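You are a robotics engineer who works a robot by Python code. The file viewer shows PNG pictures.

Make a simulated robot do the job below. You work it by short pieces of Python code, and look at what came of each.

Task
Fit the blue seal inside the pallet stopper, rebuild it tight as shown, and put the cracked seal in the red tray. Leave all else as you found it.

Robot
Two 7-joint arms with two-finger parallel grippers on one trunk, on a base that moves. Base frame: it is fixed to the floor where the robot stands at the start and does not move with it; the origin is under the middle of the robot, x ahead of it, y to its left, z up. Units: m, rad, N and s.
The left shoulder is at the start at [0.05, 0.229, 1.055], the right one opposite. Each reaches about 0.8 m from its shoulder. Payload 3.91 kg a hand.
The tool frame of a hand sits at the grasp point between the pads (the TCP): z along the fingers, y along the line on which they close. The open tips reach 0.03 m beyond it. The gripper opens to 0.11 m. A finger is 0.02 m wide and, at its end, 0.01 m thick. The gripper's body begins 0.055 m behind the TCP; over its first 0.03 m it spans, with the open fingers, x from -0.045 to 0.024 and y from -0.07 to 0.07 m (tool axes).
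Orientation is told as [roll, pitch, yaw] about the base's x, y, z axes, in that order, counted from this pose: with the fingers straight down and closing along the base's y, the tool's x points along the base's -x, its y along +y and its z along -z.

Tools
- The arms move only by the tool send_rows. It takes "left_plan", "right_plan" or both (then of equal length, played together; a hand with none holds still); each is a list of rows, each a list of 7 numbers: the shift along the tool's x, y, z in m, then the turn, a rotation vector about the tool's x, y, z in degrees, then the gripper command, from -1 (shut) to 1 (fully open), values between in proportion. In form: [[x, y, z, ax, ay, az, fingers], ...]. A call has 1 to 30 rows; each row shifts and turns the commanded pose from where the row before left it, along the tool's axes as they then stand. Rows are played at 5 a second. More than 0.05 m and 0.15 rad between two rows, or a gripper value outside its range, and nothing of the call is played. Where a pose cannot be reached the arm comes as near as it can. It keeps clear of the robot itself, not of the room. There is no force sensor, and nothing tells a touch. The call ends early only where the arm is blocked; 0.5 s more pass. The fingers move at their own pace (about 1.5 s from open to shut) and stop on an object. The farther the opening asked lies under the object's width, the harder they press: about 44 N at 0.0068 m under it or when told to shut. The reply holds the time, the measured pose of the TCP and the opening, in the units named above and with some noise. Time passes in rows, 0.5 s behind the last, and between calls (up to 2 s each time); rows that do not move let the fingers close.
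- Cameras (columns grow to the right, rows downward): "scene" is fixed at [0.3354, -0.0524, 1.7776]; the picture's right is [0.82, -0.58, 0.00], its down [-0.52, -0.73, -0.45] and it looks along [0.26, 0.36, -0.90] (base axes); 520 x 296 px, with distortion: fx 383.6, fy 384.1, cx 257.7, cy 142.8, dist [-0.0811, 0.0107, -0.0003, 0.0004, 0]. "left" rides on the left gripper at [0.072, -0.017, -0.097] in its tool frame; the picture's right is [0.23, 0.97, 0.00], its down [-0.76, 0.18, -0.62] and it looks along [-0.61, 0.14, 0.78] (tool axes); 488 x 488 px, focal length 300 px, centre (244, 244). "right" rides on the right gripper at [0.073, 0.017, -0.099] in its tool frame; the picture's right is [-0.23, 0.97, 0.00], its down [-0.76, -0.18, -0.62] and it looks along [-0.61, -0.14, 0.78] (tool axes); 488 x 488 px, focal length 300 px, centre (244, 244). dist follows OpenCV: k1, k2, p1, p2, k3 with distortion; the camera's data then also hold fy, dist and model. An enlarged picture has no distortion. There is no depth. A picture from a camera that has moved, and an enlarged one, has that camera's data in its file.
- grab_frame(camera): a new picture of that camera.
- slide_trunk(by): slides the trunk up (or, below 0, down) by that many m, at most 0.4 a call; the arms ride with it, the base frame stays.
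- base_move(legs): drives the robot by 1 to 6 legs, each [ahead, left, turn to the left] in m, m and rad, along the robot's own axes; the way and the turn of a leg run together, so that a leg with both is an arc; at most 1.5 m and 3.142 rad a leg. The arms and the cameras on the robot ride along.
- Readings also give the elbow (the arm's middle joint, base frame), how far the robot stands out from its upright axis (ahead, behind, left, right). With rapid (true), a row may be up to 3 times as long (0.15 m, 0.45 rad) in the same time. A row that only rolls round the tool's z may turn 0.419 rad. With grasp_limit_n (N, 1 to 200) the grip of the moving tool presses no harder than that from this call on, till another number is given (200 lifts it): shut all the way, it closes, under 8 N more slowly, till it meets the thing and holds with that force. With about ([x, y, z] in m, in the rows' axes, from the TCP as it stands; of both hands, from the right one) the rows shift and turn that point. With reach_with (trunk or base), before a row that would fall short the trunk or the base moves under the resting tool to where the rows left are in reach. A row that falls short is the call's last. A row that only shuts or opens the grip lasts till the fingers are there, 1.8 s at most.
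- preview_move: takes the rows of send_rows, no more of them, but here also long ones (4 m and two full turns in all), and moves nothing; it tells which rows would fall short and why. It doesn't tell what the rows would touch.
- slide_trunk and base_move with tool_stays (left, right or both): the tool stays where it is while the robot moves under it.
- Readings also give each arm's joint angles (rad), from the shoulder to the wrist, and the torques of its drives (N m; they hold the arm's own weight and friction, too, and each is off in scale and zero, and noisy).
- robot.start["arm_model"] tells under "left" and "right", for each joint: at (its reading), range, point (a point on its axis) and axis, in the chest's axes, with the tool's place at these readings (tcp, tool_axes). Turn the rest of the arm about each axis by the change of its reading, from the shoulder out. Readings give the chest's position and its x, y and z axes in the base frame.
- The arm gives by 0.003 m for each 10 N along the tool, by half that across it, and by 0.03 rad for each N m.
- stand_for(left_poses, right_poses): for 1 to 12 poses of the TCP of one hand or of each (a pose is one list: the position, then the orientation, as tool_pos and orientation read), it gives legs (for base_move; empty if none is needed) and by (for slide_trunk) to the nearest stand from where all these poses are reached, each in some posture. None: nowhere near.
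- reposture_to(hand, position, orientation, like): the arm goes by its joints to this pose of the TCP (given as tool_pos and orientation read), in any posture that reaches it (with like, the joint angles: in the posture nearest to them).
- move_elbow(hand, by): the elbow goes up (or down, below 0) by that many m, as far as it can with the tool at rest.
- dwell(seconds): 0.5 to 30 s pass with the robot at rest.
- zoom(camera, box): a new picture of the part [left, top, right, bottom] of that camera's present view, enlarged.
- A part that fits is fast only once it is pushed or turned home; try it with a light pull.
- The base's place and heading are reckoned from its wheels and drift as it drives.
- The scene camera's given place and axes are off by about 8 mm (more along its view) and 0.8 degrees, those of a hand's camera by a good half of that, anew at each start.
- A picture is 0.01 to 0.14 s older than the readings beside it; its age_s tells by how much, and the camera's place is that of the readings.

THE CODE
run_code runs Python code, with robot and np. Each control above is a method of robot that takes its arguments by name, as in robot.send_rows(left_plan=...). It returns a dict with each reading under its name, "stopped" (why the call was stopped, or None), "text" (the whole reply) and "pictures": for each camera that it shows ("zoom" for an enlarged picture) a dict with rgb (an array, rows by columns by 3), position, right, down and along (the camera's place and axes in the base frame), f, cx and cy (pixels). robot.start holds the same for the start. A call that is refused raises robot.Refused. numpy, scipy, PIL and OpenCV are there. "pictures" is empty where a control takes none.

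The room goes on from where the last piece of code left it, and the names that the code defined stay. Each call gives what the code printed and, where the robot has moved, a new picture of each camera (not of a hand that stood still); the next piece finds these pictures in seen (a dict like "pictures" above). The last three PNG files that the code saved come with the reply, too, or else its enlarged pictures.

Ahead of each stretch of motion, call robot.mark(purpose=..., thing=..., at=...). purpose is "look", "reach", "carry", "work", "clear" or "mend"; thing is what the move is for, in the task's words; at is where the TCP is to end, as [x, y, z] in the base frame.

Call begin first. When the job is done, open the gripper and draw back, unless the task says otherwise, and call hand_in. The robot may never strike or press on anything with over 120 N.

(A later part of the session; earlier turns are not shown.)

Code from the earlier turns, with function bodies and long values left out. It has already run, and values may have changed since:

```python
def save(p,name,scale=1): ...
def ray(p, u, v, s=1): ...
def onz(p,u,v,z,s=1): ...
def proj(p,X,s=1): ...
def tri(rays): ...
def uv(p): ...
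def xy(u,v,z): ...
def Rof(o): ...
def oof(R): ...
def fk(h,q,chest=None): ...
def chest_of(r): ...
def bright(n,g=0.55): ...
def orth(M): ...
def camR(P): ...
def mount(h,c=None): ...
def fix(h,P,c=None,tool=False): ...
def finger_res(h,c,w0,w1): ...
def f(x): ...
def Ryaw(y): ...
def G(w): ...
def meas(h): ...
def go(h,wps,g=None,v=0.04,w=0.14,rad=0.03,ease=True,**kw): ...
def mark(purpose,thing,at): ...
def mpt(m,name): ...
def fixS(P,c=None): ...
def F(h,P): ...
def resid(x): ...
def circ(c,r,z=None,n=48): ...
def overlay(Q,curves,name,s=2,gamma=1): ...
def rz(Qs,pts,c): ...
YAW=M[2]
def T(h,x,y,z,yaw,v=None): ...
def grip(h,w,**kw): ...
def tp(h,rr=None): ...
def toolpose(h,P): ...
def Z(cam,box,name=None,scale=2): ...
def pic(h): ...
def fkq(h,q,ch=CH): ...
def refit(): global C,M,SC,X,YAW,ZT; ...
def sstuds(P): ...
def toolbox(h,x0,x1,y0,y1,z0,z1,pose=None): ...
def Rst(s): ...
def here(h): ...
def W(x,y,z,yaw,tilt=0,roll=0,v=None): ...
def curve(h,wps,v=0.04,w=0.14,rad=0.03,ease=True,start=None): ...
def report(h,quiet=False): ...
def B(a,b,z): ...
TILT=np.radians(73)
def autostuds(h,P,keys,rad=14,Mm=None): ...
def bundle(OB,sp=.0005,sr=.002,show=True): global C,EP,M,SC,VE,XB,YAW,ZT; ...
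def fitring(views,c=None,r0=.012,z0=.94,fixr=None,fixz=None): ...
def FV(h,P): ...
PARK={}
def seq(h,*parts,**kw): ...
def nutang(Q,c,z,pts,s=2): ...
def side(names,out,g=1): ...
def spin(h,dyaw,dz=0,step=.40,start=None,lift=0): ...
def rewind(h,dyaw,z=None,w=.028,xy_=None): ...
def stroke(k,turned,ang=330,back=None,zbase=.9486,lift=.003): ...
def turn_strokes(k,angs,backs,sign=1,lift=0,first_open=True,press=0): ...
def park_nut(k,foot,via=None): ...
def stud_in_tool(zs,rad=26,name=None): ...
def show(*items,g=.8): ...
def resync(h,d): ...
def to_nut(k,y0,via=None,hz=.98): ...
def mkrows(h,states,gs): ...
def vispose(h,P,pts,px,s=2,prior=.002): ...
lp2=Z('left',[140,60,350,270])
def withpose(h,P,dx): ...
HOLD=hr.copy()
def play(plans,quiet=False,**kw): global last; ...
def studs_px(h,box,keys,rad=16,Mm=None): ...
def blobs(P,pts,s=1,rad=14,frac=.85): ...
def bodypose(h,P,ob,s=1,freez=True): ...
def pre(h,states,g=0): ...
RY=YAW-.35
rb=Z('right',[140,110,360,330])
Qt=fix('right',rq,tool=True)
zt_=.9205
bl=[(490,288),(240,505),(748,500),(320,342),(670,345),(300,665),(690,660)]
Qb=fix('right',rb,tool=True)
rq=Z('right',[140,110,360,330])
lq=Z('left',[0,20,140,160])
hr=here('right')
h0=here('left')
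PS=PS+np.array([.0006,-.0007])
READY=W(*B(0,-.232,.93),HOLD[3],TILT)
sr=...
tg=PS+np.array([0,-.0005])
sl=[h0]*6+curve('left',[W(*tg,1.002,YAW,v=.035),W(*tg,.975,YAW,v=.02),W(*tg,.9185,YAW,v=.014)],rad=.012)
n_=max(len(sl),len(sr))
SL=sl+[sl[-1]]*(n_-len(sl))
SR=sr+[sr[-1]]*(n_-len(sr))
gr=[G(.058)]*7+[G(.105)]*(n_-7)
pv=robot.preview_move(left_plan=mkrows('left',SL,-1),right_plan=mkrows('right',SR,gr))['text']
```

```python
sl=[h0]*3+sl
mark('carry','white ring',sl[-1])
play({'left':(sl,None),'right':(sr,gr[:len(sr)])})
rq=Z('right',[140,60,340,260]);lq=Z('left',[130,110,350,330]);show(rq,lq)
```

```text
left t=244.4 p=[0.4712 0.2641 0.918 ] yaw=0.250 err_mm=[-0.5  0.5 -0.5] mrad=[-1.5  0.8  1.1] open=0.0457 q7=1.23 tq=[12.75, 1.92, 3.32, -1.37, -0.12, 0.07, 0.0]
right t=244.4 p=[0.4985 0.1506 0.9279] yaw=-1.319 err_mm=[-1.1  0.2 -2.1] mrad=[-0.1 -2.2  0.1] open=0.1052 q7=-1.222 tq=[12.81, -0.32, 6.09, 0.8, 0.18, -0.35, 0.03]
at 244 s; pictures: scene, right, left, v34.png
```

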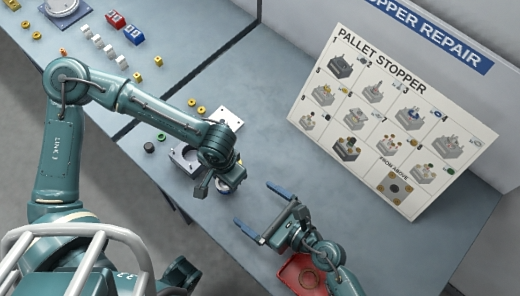

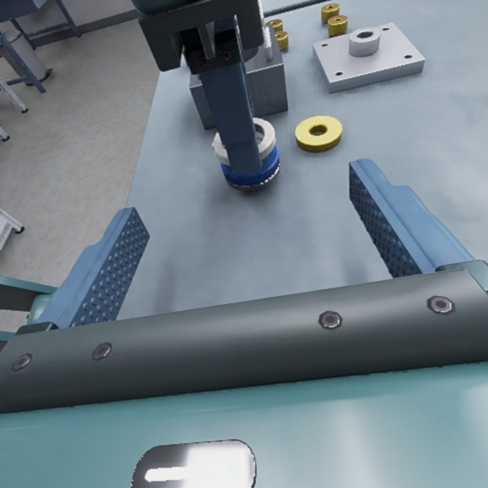

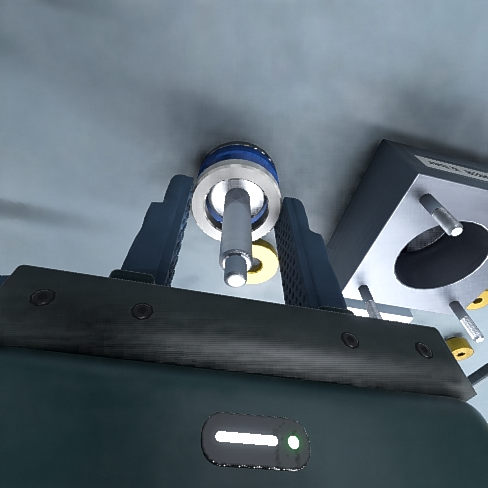

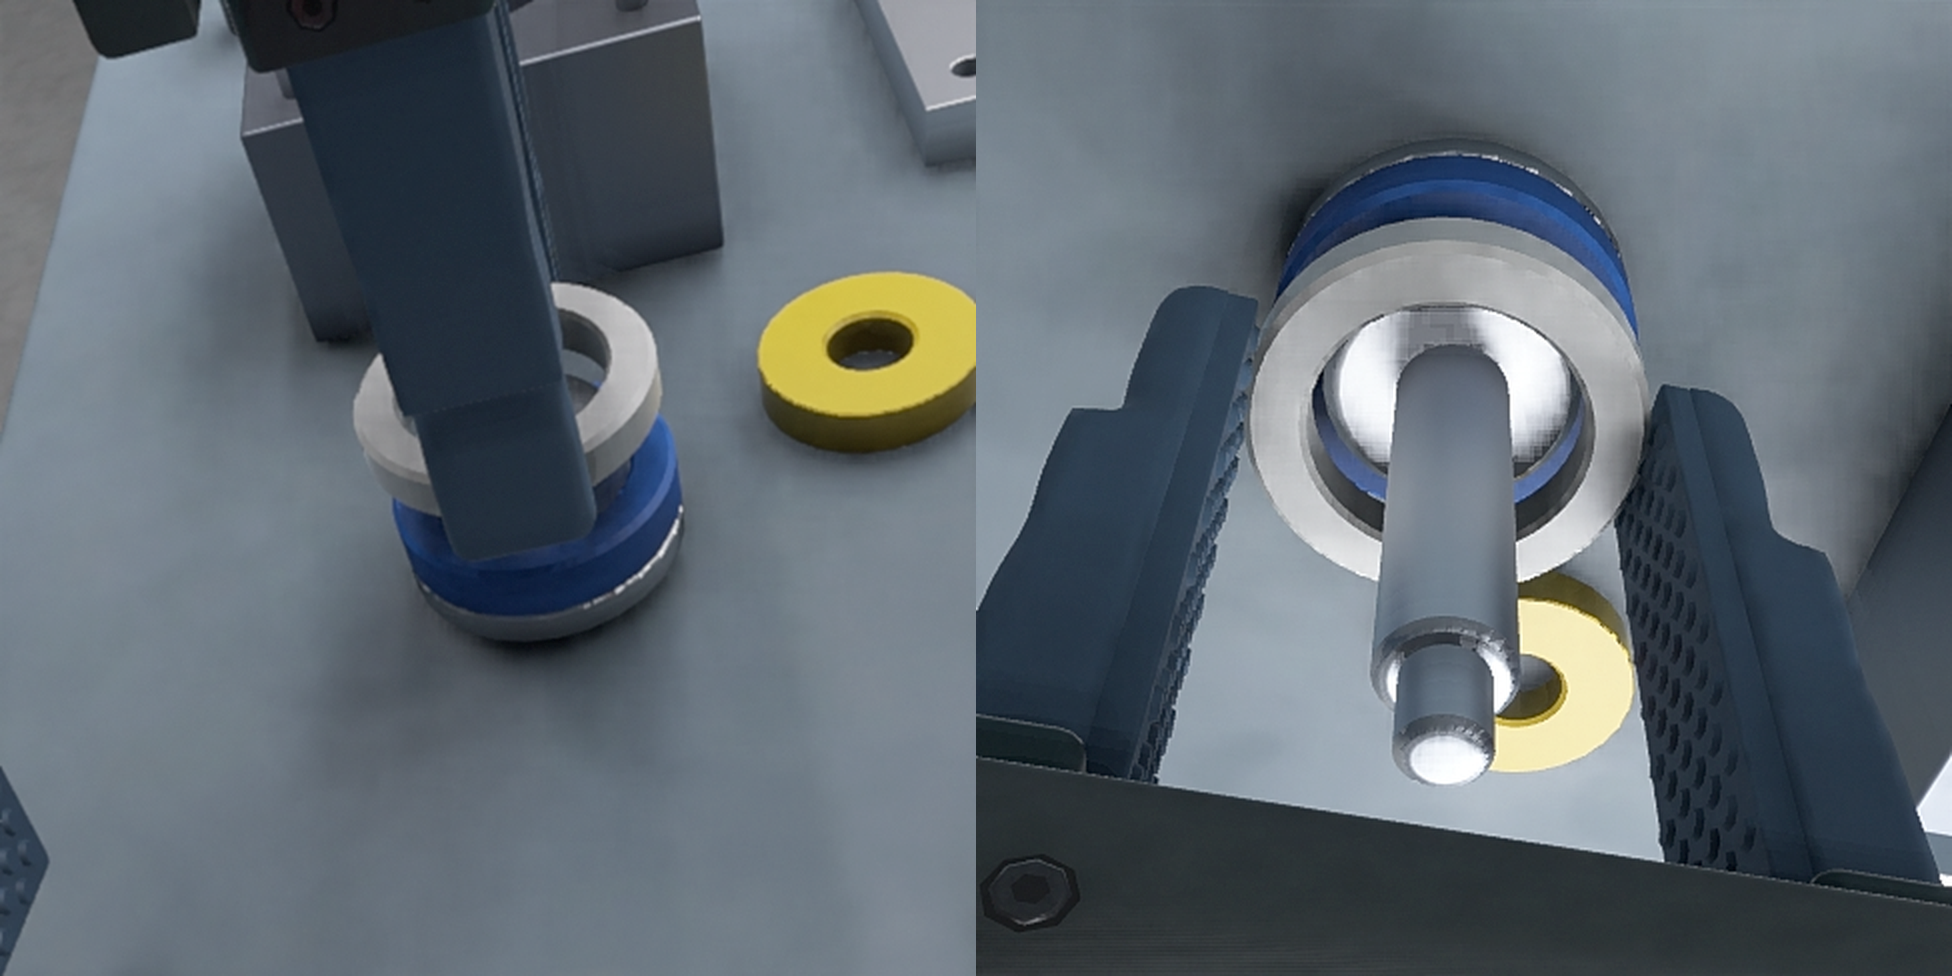

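```python
h0=here('left')
mark('work','white ring',[*h0[:2],.906])
go('left',[W(h0[0]+.0003,h0[1]+.0003,.9062,YAW,v=.003)],rad=0)
rq=Z('right',[140,60,340,260]);lq=Z('left',[130,110,350,330]);show(rq,lq)
```

```text
left t=245.9 p=[0.472  0.2644 0.9063] yaw=0.250 err_mm=[-0.   0.5  0.1] mrad=[-2.7  2.3  2.1] open=0.0457 q7=1.236 tq=[12.06, 2.38, 2.8, -1.0, -0.02, 0.12, 0.03]
at 246 s; pictures: scene, left, v35.png
```

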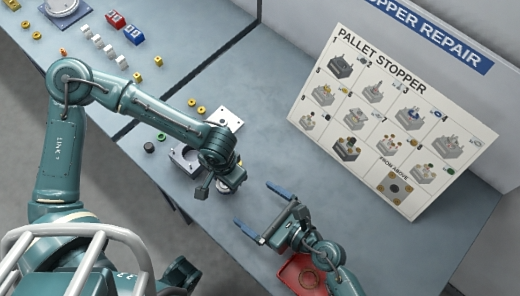

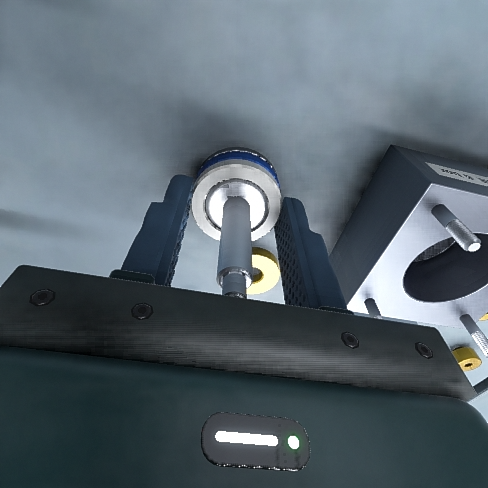

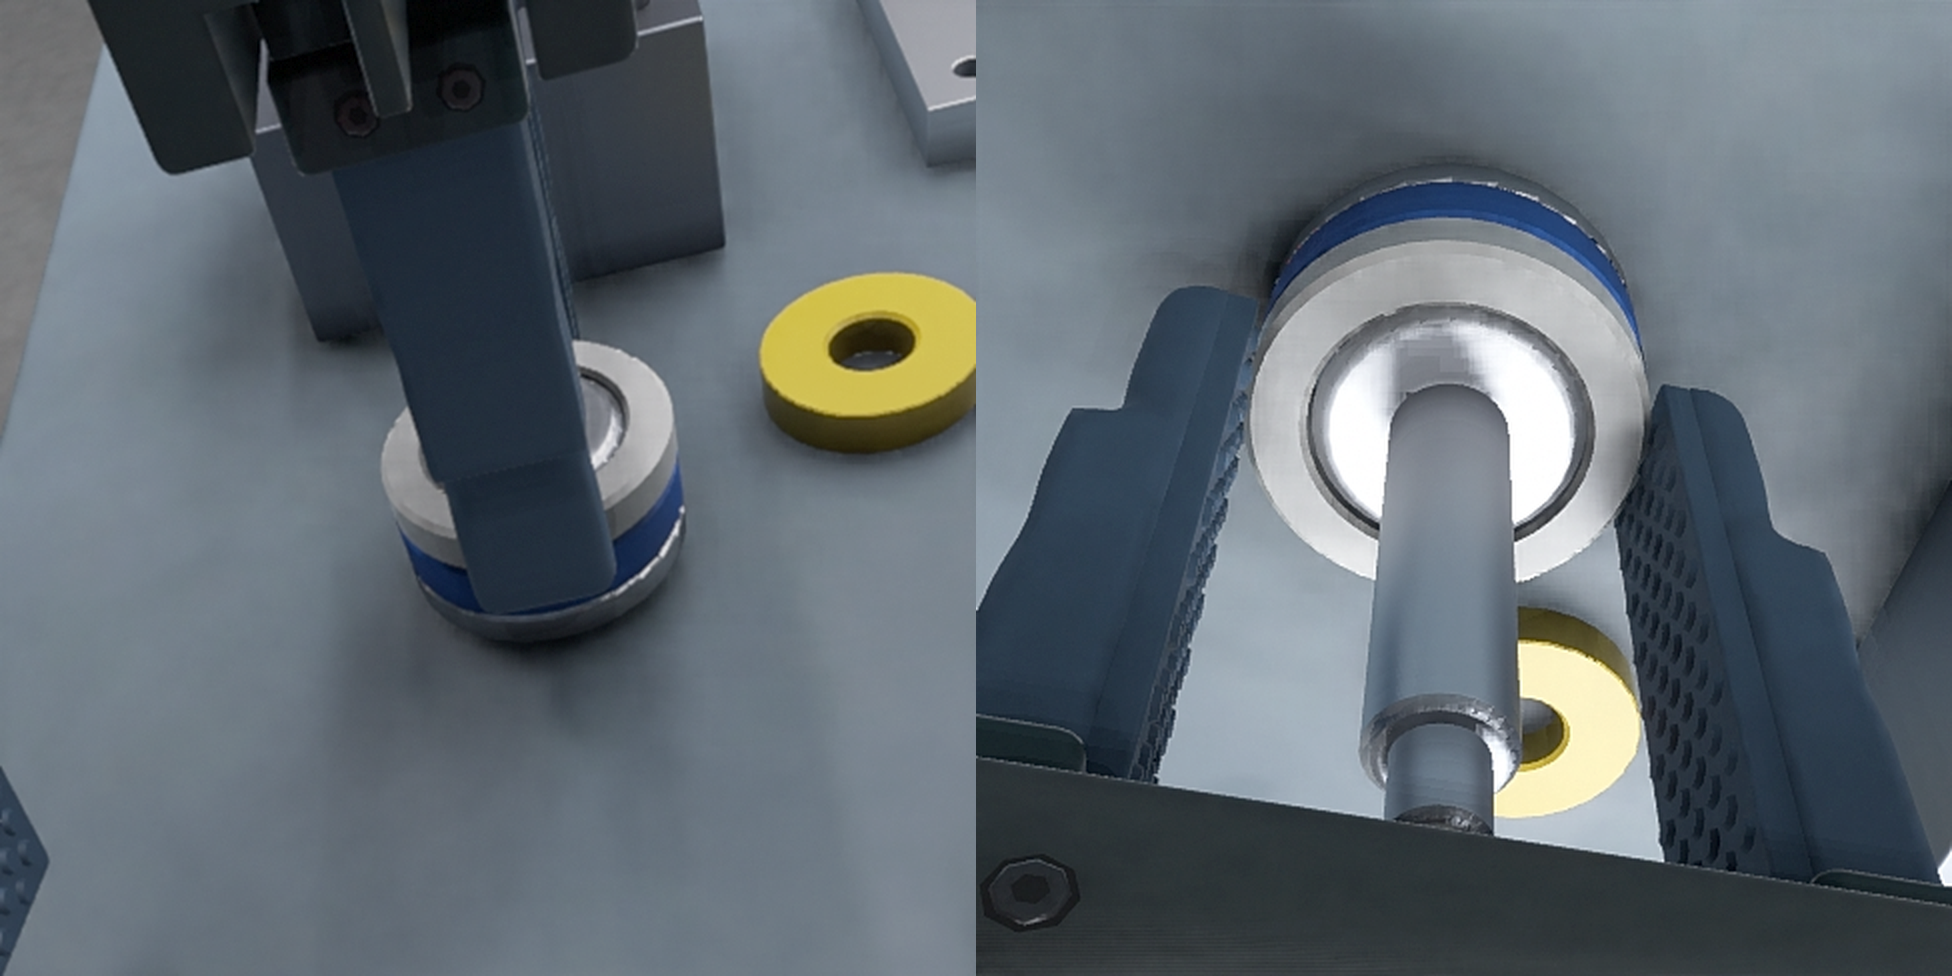

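```python
h0=here('left');PS=h0[:2].copy();yk=PARK['yellow']['cmd']
mark('clear','white ring',h0+[0,0,.02,0,0,0]);grip('left',.058,quiet=True)
mark('reach','yellow ring',yk)
s=curve('left',[W(*h0[:2],.928,YAW,v=.011),W(*B(.03,-.108,.93),YAW,v=.02),W(*yk[:2],.922,YAW,v=.02),W(*yk[:2],yk[2]+.0005,YAW,v=.01)],rad=.01)
play({'left':(s,[G(.058)]*5+[G(.048)]*(len(s)-5))})
lq=Z('left',[130,110,350,330]);show(lq)
Qt=fix('left',lq,tool=True);overlay(Qt,[circ([0,0,.0227],.0186),circ([0,0,.0227],.008)],'o1.png')
```

```text
left t=248.7 p=[0.5232 0.3028 0.8914] yaw=0.250 err_mm=[ 0.2  1.8 -1.3] mrad=[-2.5  1.6  1.5] open=0.0476 q7=1.042 tq=[14.81, 1.81, 3.78, -0.98, -0.04, 0.03, 0.04]
at 249 s; pictures: scene, left, v36.png, o1.png
```

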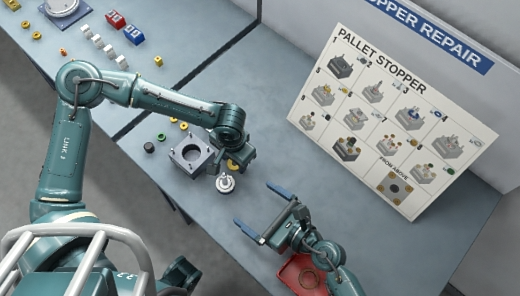

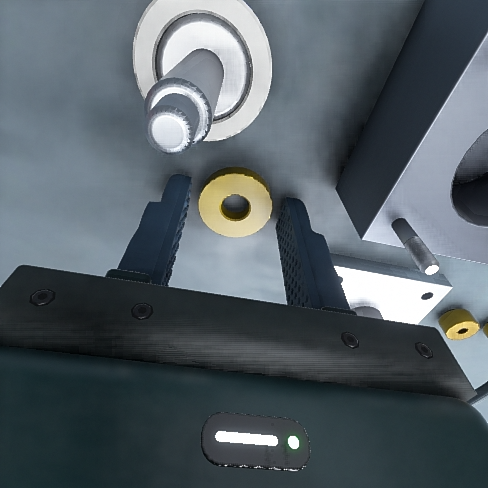

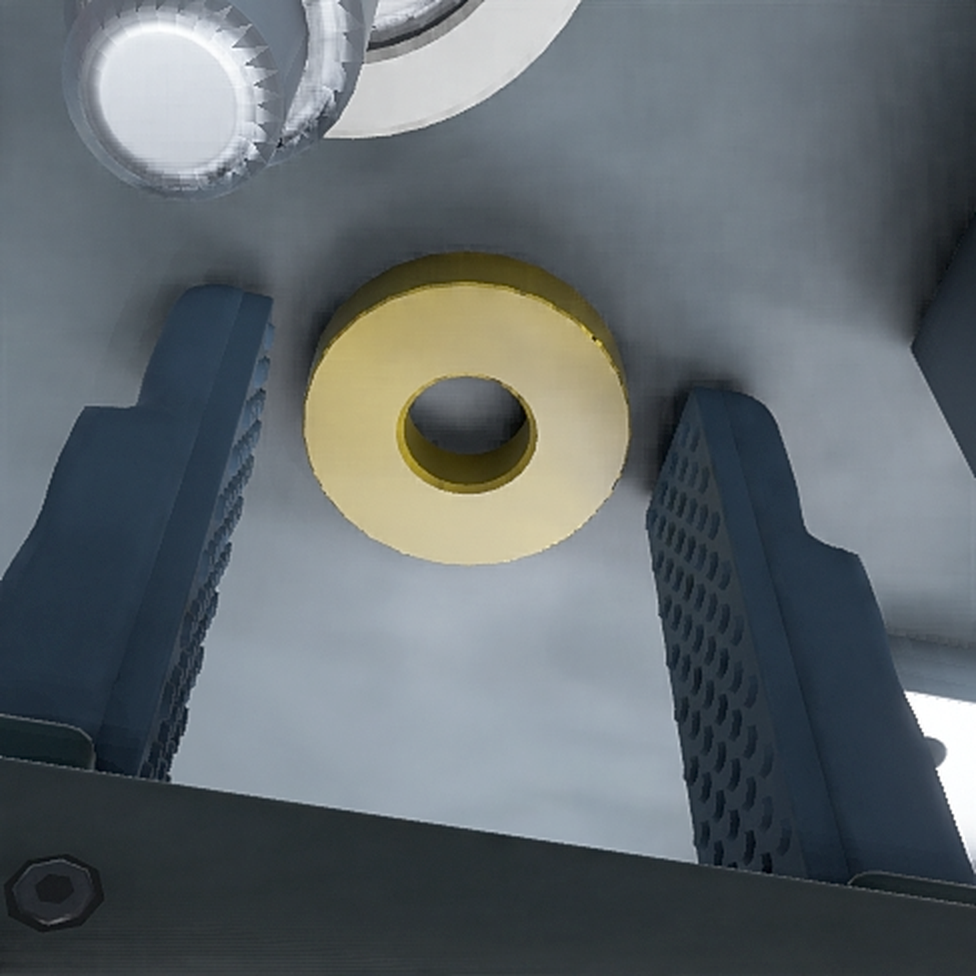

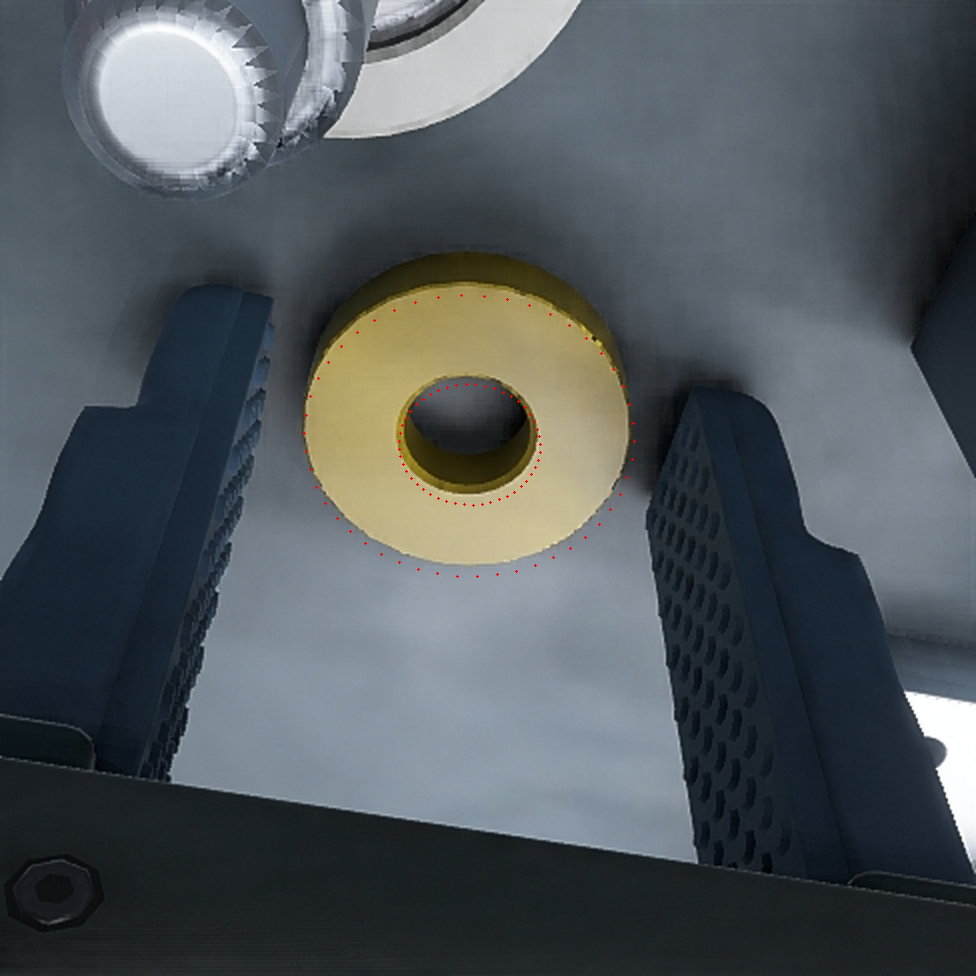

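```python
grip('left',0,quiet=True);h0=here('left');tg=PS+np.array([.0005,.0001])
mark('carry','yellow ring',[*tg,.972])
go('left',[W(*h0[:2],.992,YAW,v=.024),W(*tg,.996,YAW,v=.025),W(*tg,.972,YAW,v=.008)],rad=.008)
lq=Z('left',[170,140,300,270]);rq=Z('right',[140,0,340,200]);show(lq,rq)
```

```text
left t=252.1 p=[0.4722 0.2649 0.9714] yaw=0.250 err_mm=[-0.3  0.9 -0.6] mrad=[-3.3  0.8  1.2] open=0.0367 q7=1.182 tq=[12.76, 0.71, 3.65, -1.64, -0.03, 0.01, -0.02]
at 252 s; pictures: scene, left, v37.png
```

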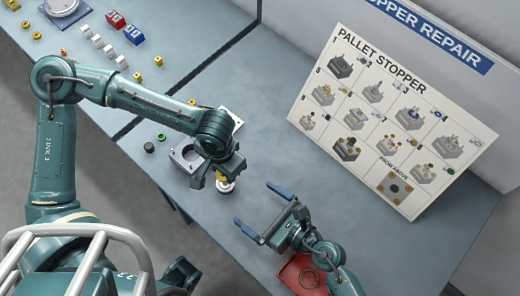

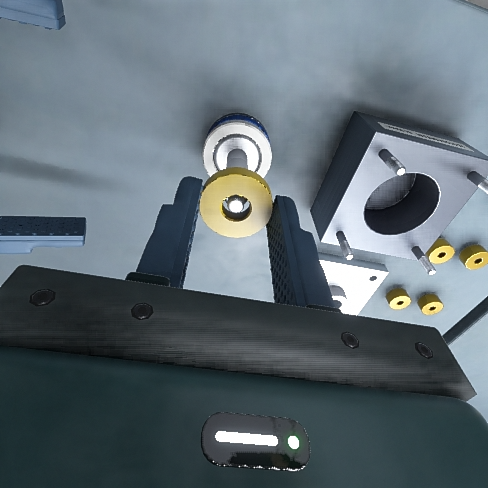

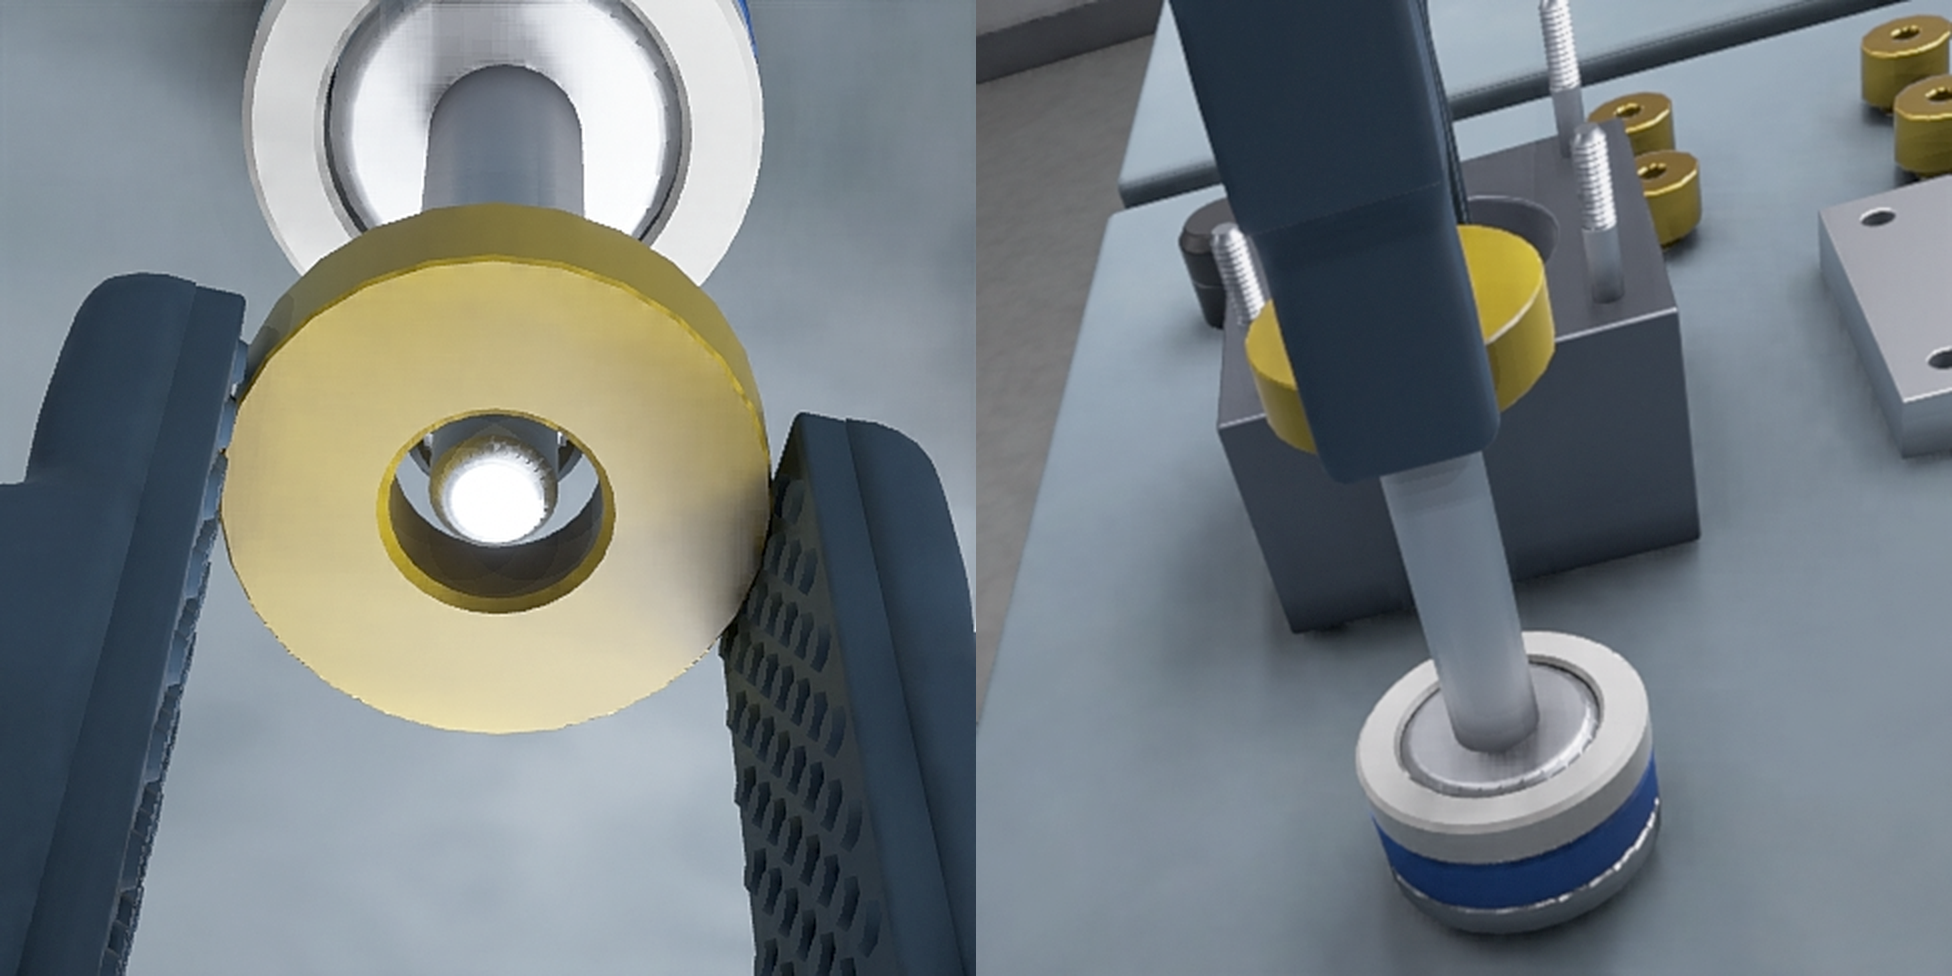

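```python
h0=here('left')
mark('work','yellow ring',[*h0[:2],.915])
go('left',[W(*h0[:2],.960,YAW,v=.004),W(*h0[:2],.922,YAW,v=.010),W(*h0[:2],.9148,YAW,v=.004)],rad=0)
lq=Z('left',[130,110,350,330]);rq=Z('right',[140,60,340,260]);show(lq,rq)
```

```text
left t=254.4 p=[0.4728 0.2649 0.9157] yaw=0.250 err_mm=[0.3 0.9 0.9] mrad=[-2.8  0.8  1. ] open=0.0367 q7=1.222 tq=[11.39, 1.3, 2.66, -0.9, -0.17, 0.42, 0.02]
at 254 s; pictures: scene, left, v38.png
```

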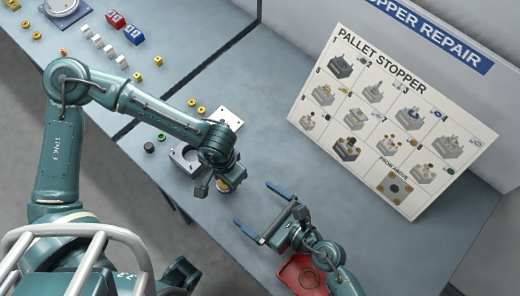

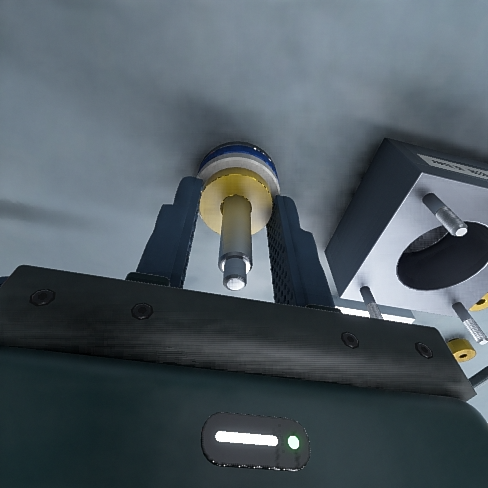

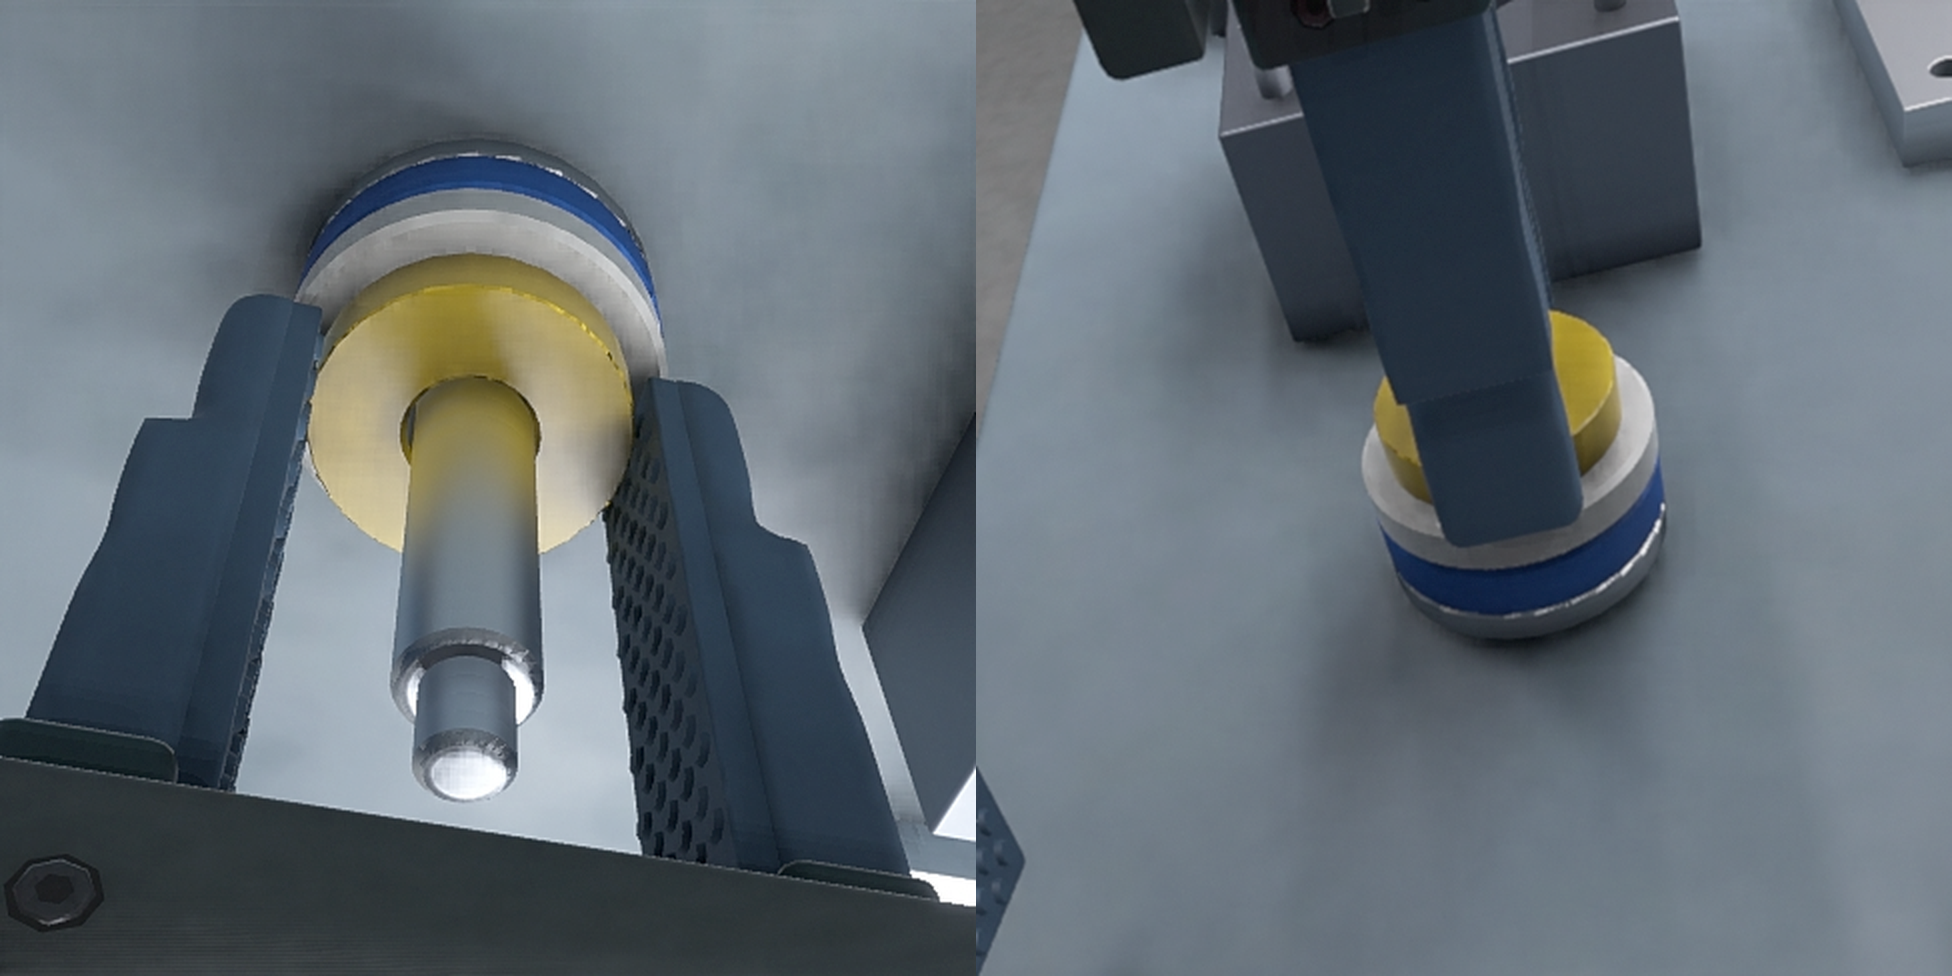

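```python
h0=here('left')
mark('reach','piston rod',[*h0[:2],.9425])
up=curve('left',[W(h0[0]-.0003,h0[1]+.0004,.9422,YAW,v=.01)])
seq('left',([h0],G(.044)),(up,[G(.044)]+[G(.034)]*(len(up)-1)),([up[-1]],G(.03)),([up[-1]],-1))
lq=Z('left',[140,60,350,270]);lb=Z('left',[290,70,488,268]);rb2=Z('right',[130,0,370,240]);show(lp2,lq);show(lb,rb2)
```

```text
left t=256.6 p=[0.4729 0.2652 0.9422] yaw=0.250 err_mm=[ 0.7  0.8 -0. ] mrad=[-1.5 -0.8  1.8] open=0.0365 q7=1.204 tq=[13.14, 1.71, 3.73, -1.54, -0.01, -0.03, 0.02]
at 257 s; pictures: scene, left, v39.png, v40.png
```

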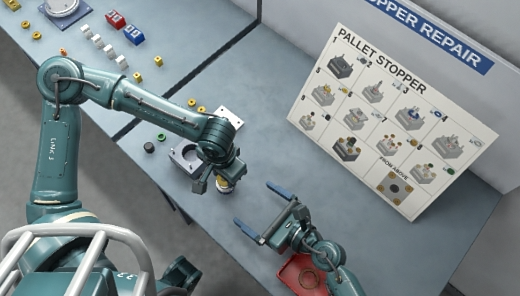

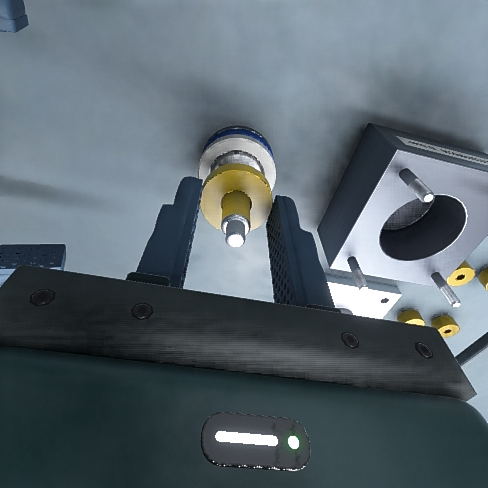

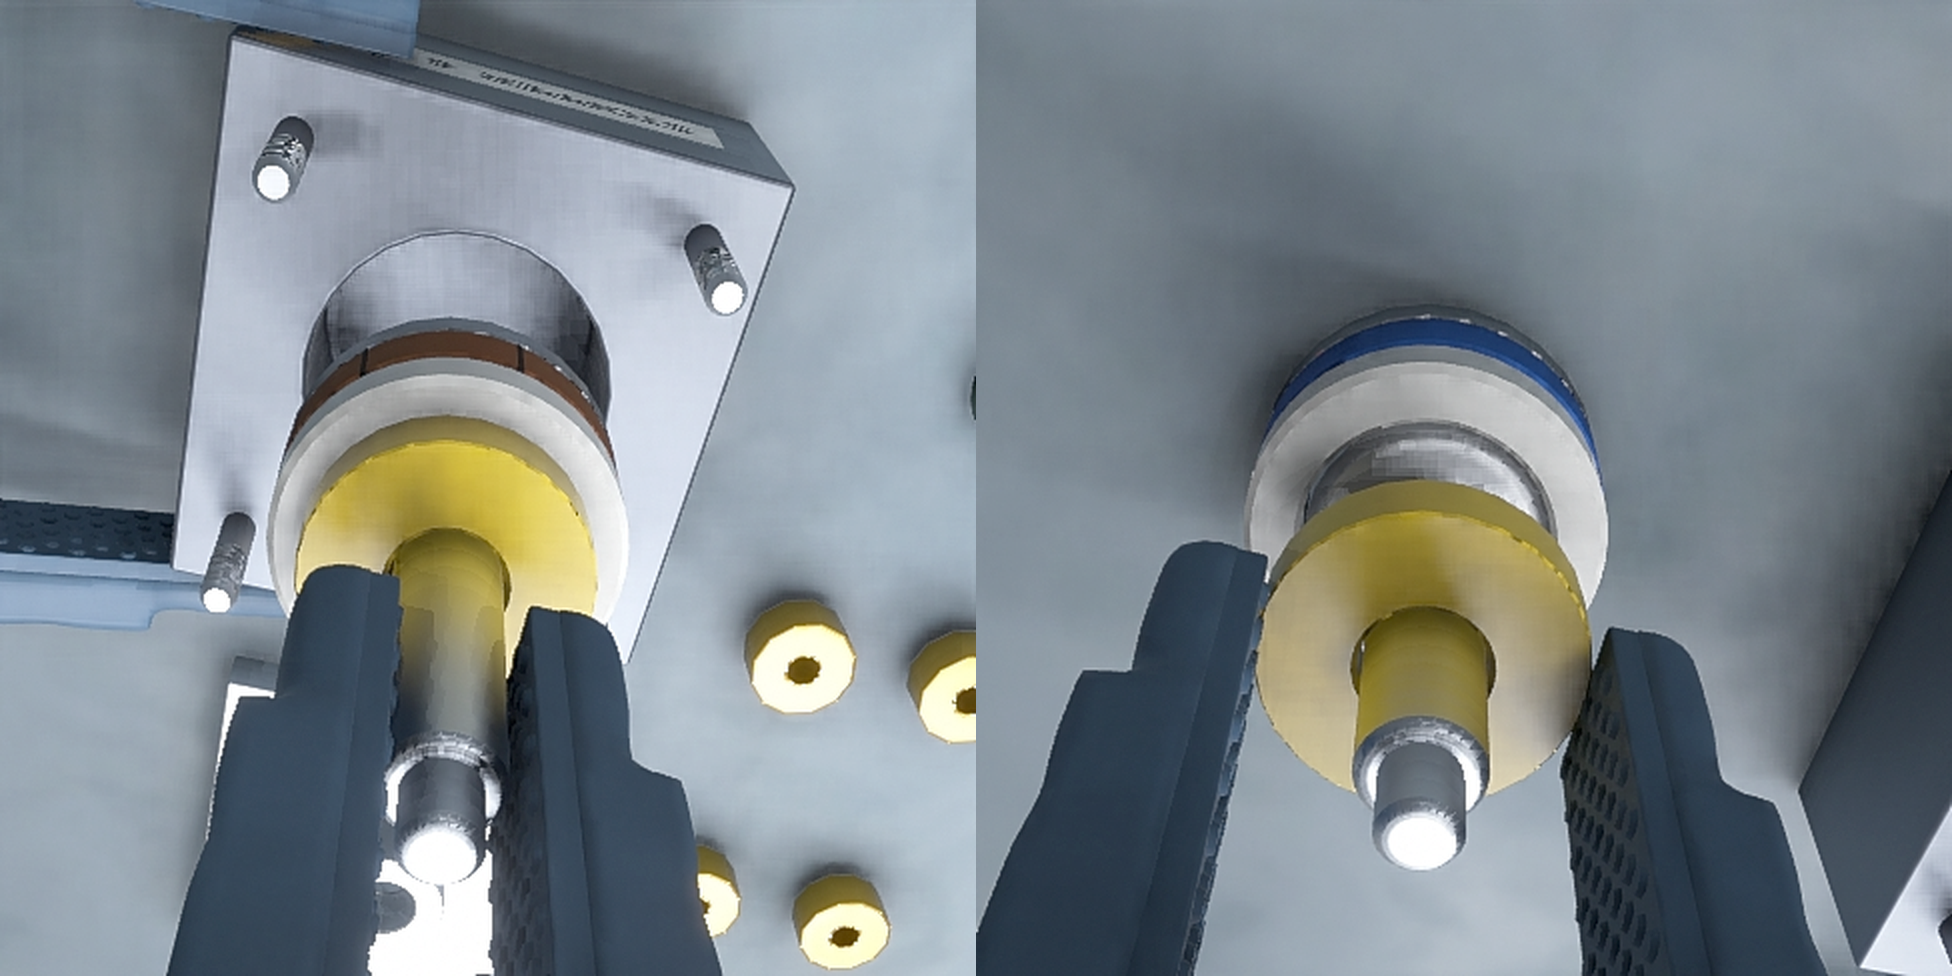

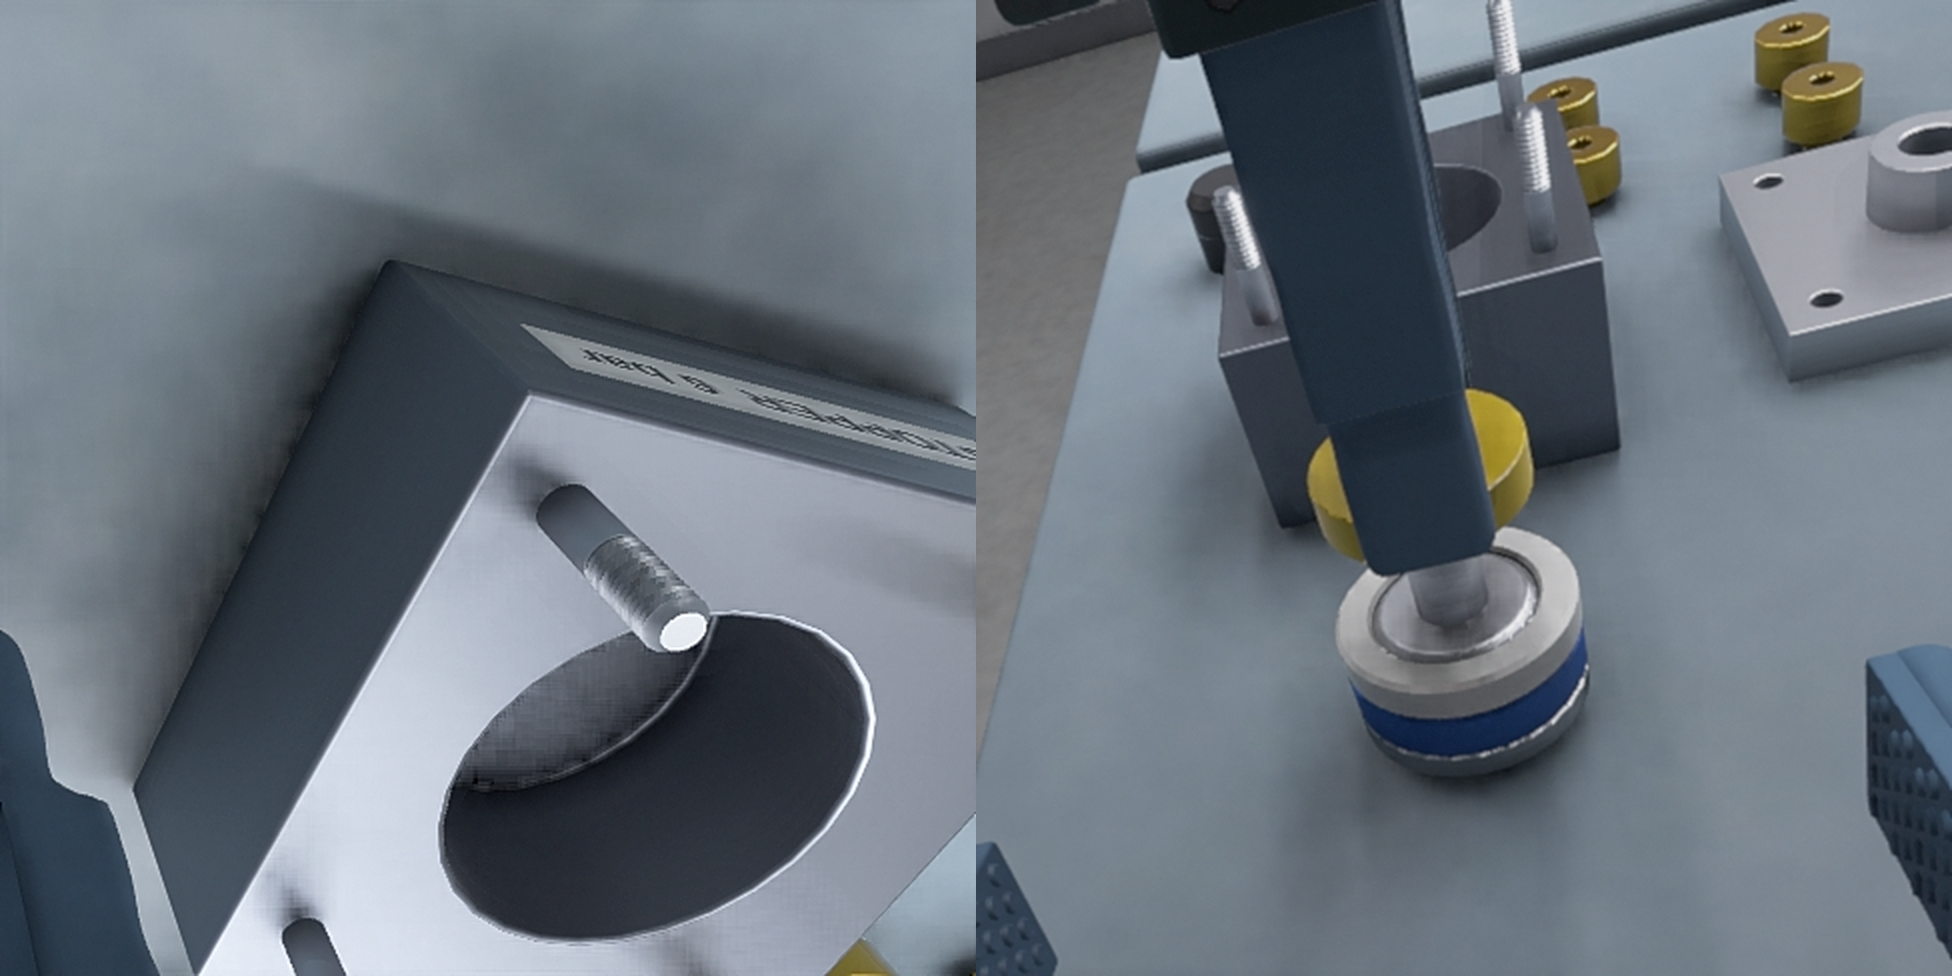

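```python
h0=here('left')
mark('mend','yellow ring',[*h0[:2],.916])
go('left',[W(h0[0],h0[1],.922,YAW,v=.01),W(h0[0],h0[1],.9162,YAW,v=.005)],rad=0)
grip('left',.046,quiet=True)
mark('reach','piston rod',[*h0[:2],.9425])
up=curve('left',[W(h0[0]-.0008,h0[1]+.0003,.9422,YAW,v=.01)])
seq('left',(up+[up[-1]],G(.046)),([up[-1]],-1))
lq=Z('left',[140,60,350,270]);rb2=Z('right',[130,0,370,240]);show(lq,rb2)
```

```text
left t=257.9 p=[0.473  0.2653 0.9189] yaw=0.250 err_mm=[0.8 0.9 2.7] mrad=[ 1.1 -0.3  1.1] open=0.0365 q7=1.222 tq=[10.27, 2.82, 1.75, -0.69, -0.04, 0.29, 0.06]
left t=260.6 p=[0.4711 0.2658 0.9427] yaw=0.250 err_mm=[-0.3  1.1  0.5] mrad=[ 0.1 -0.7  1.8] open=0.0129 q7=1.208 tq=[12.73, 1.64, 3.7, -1.86, -0.15, -0.08, 0.04]
at 261 s; pictures: scene, left, v41.png
```

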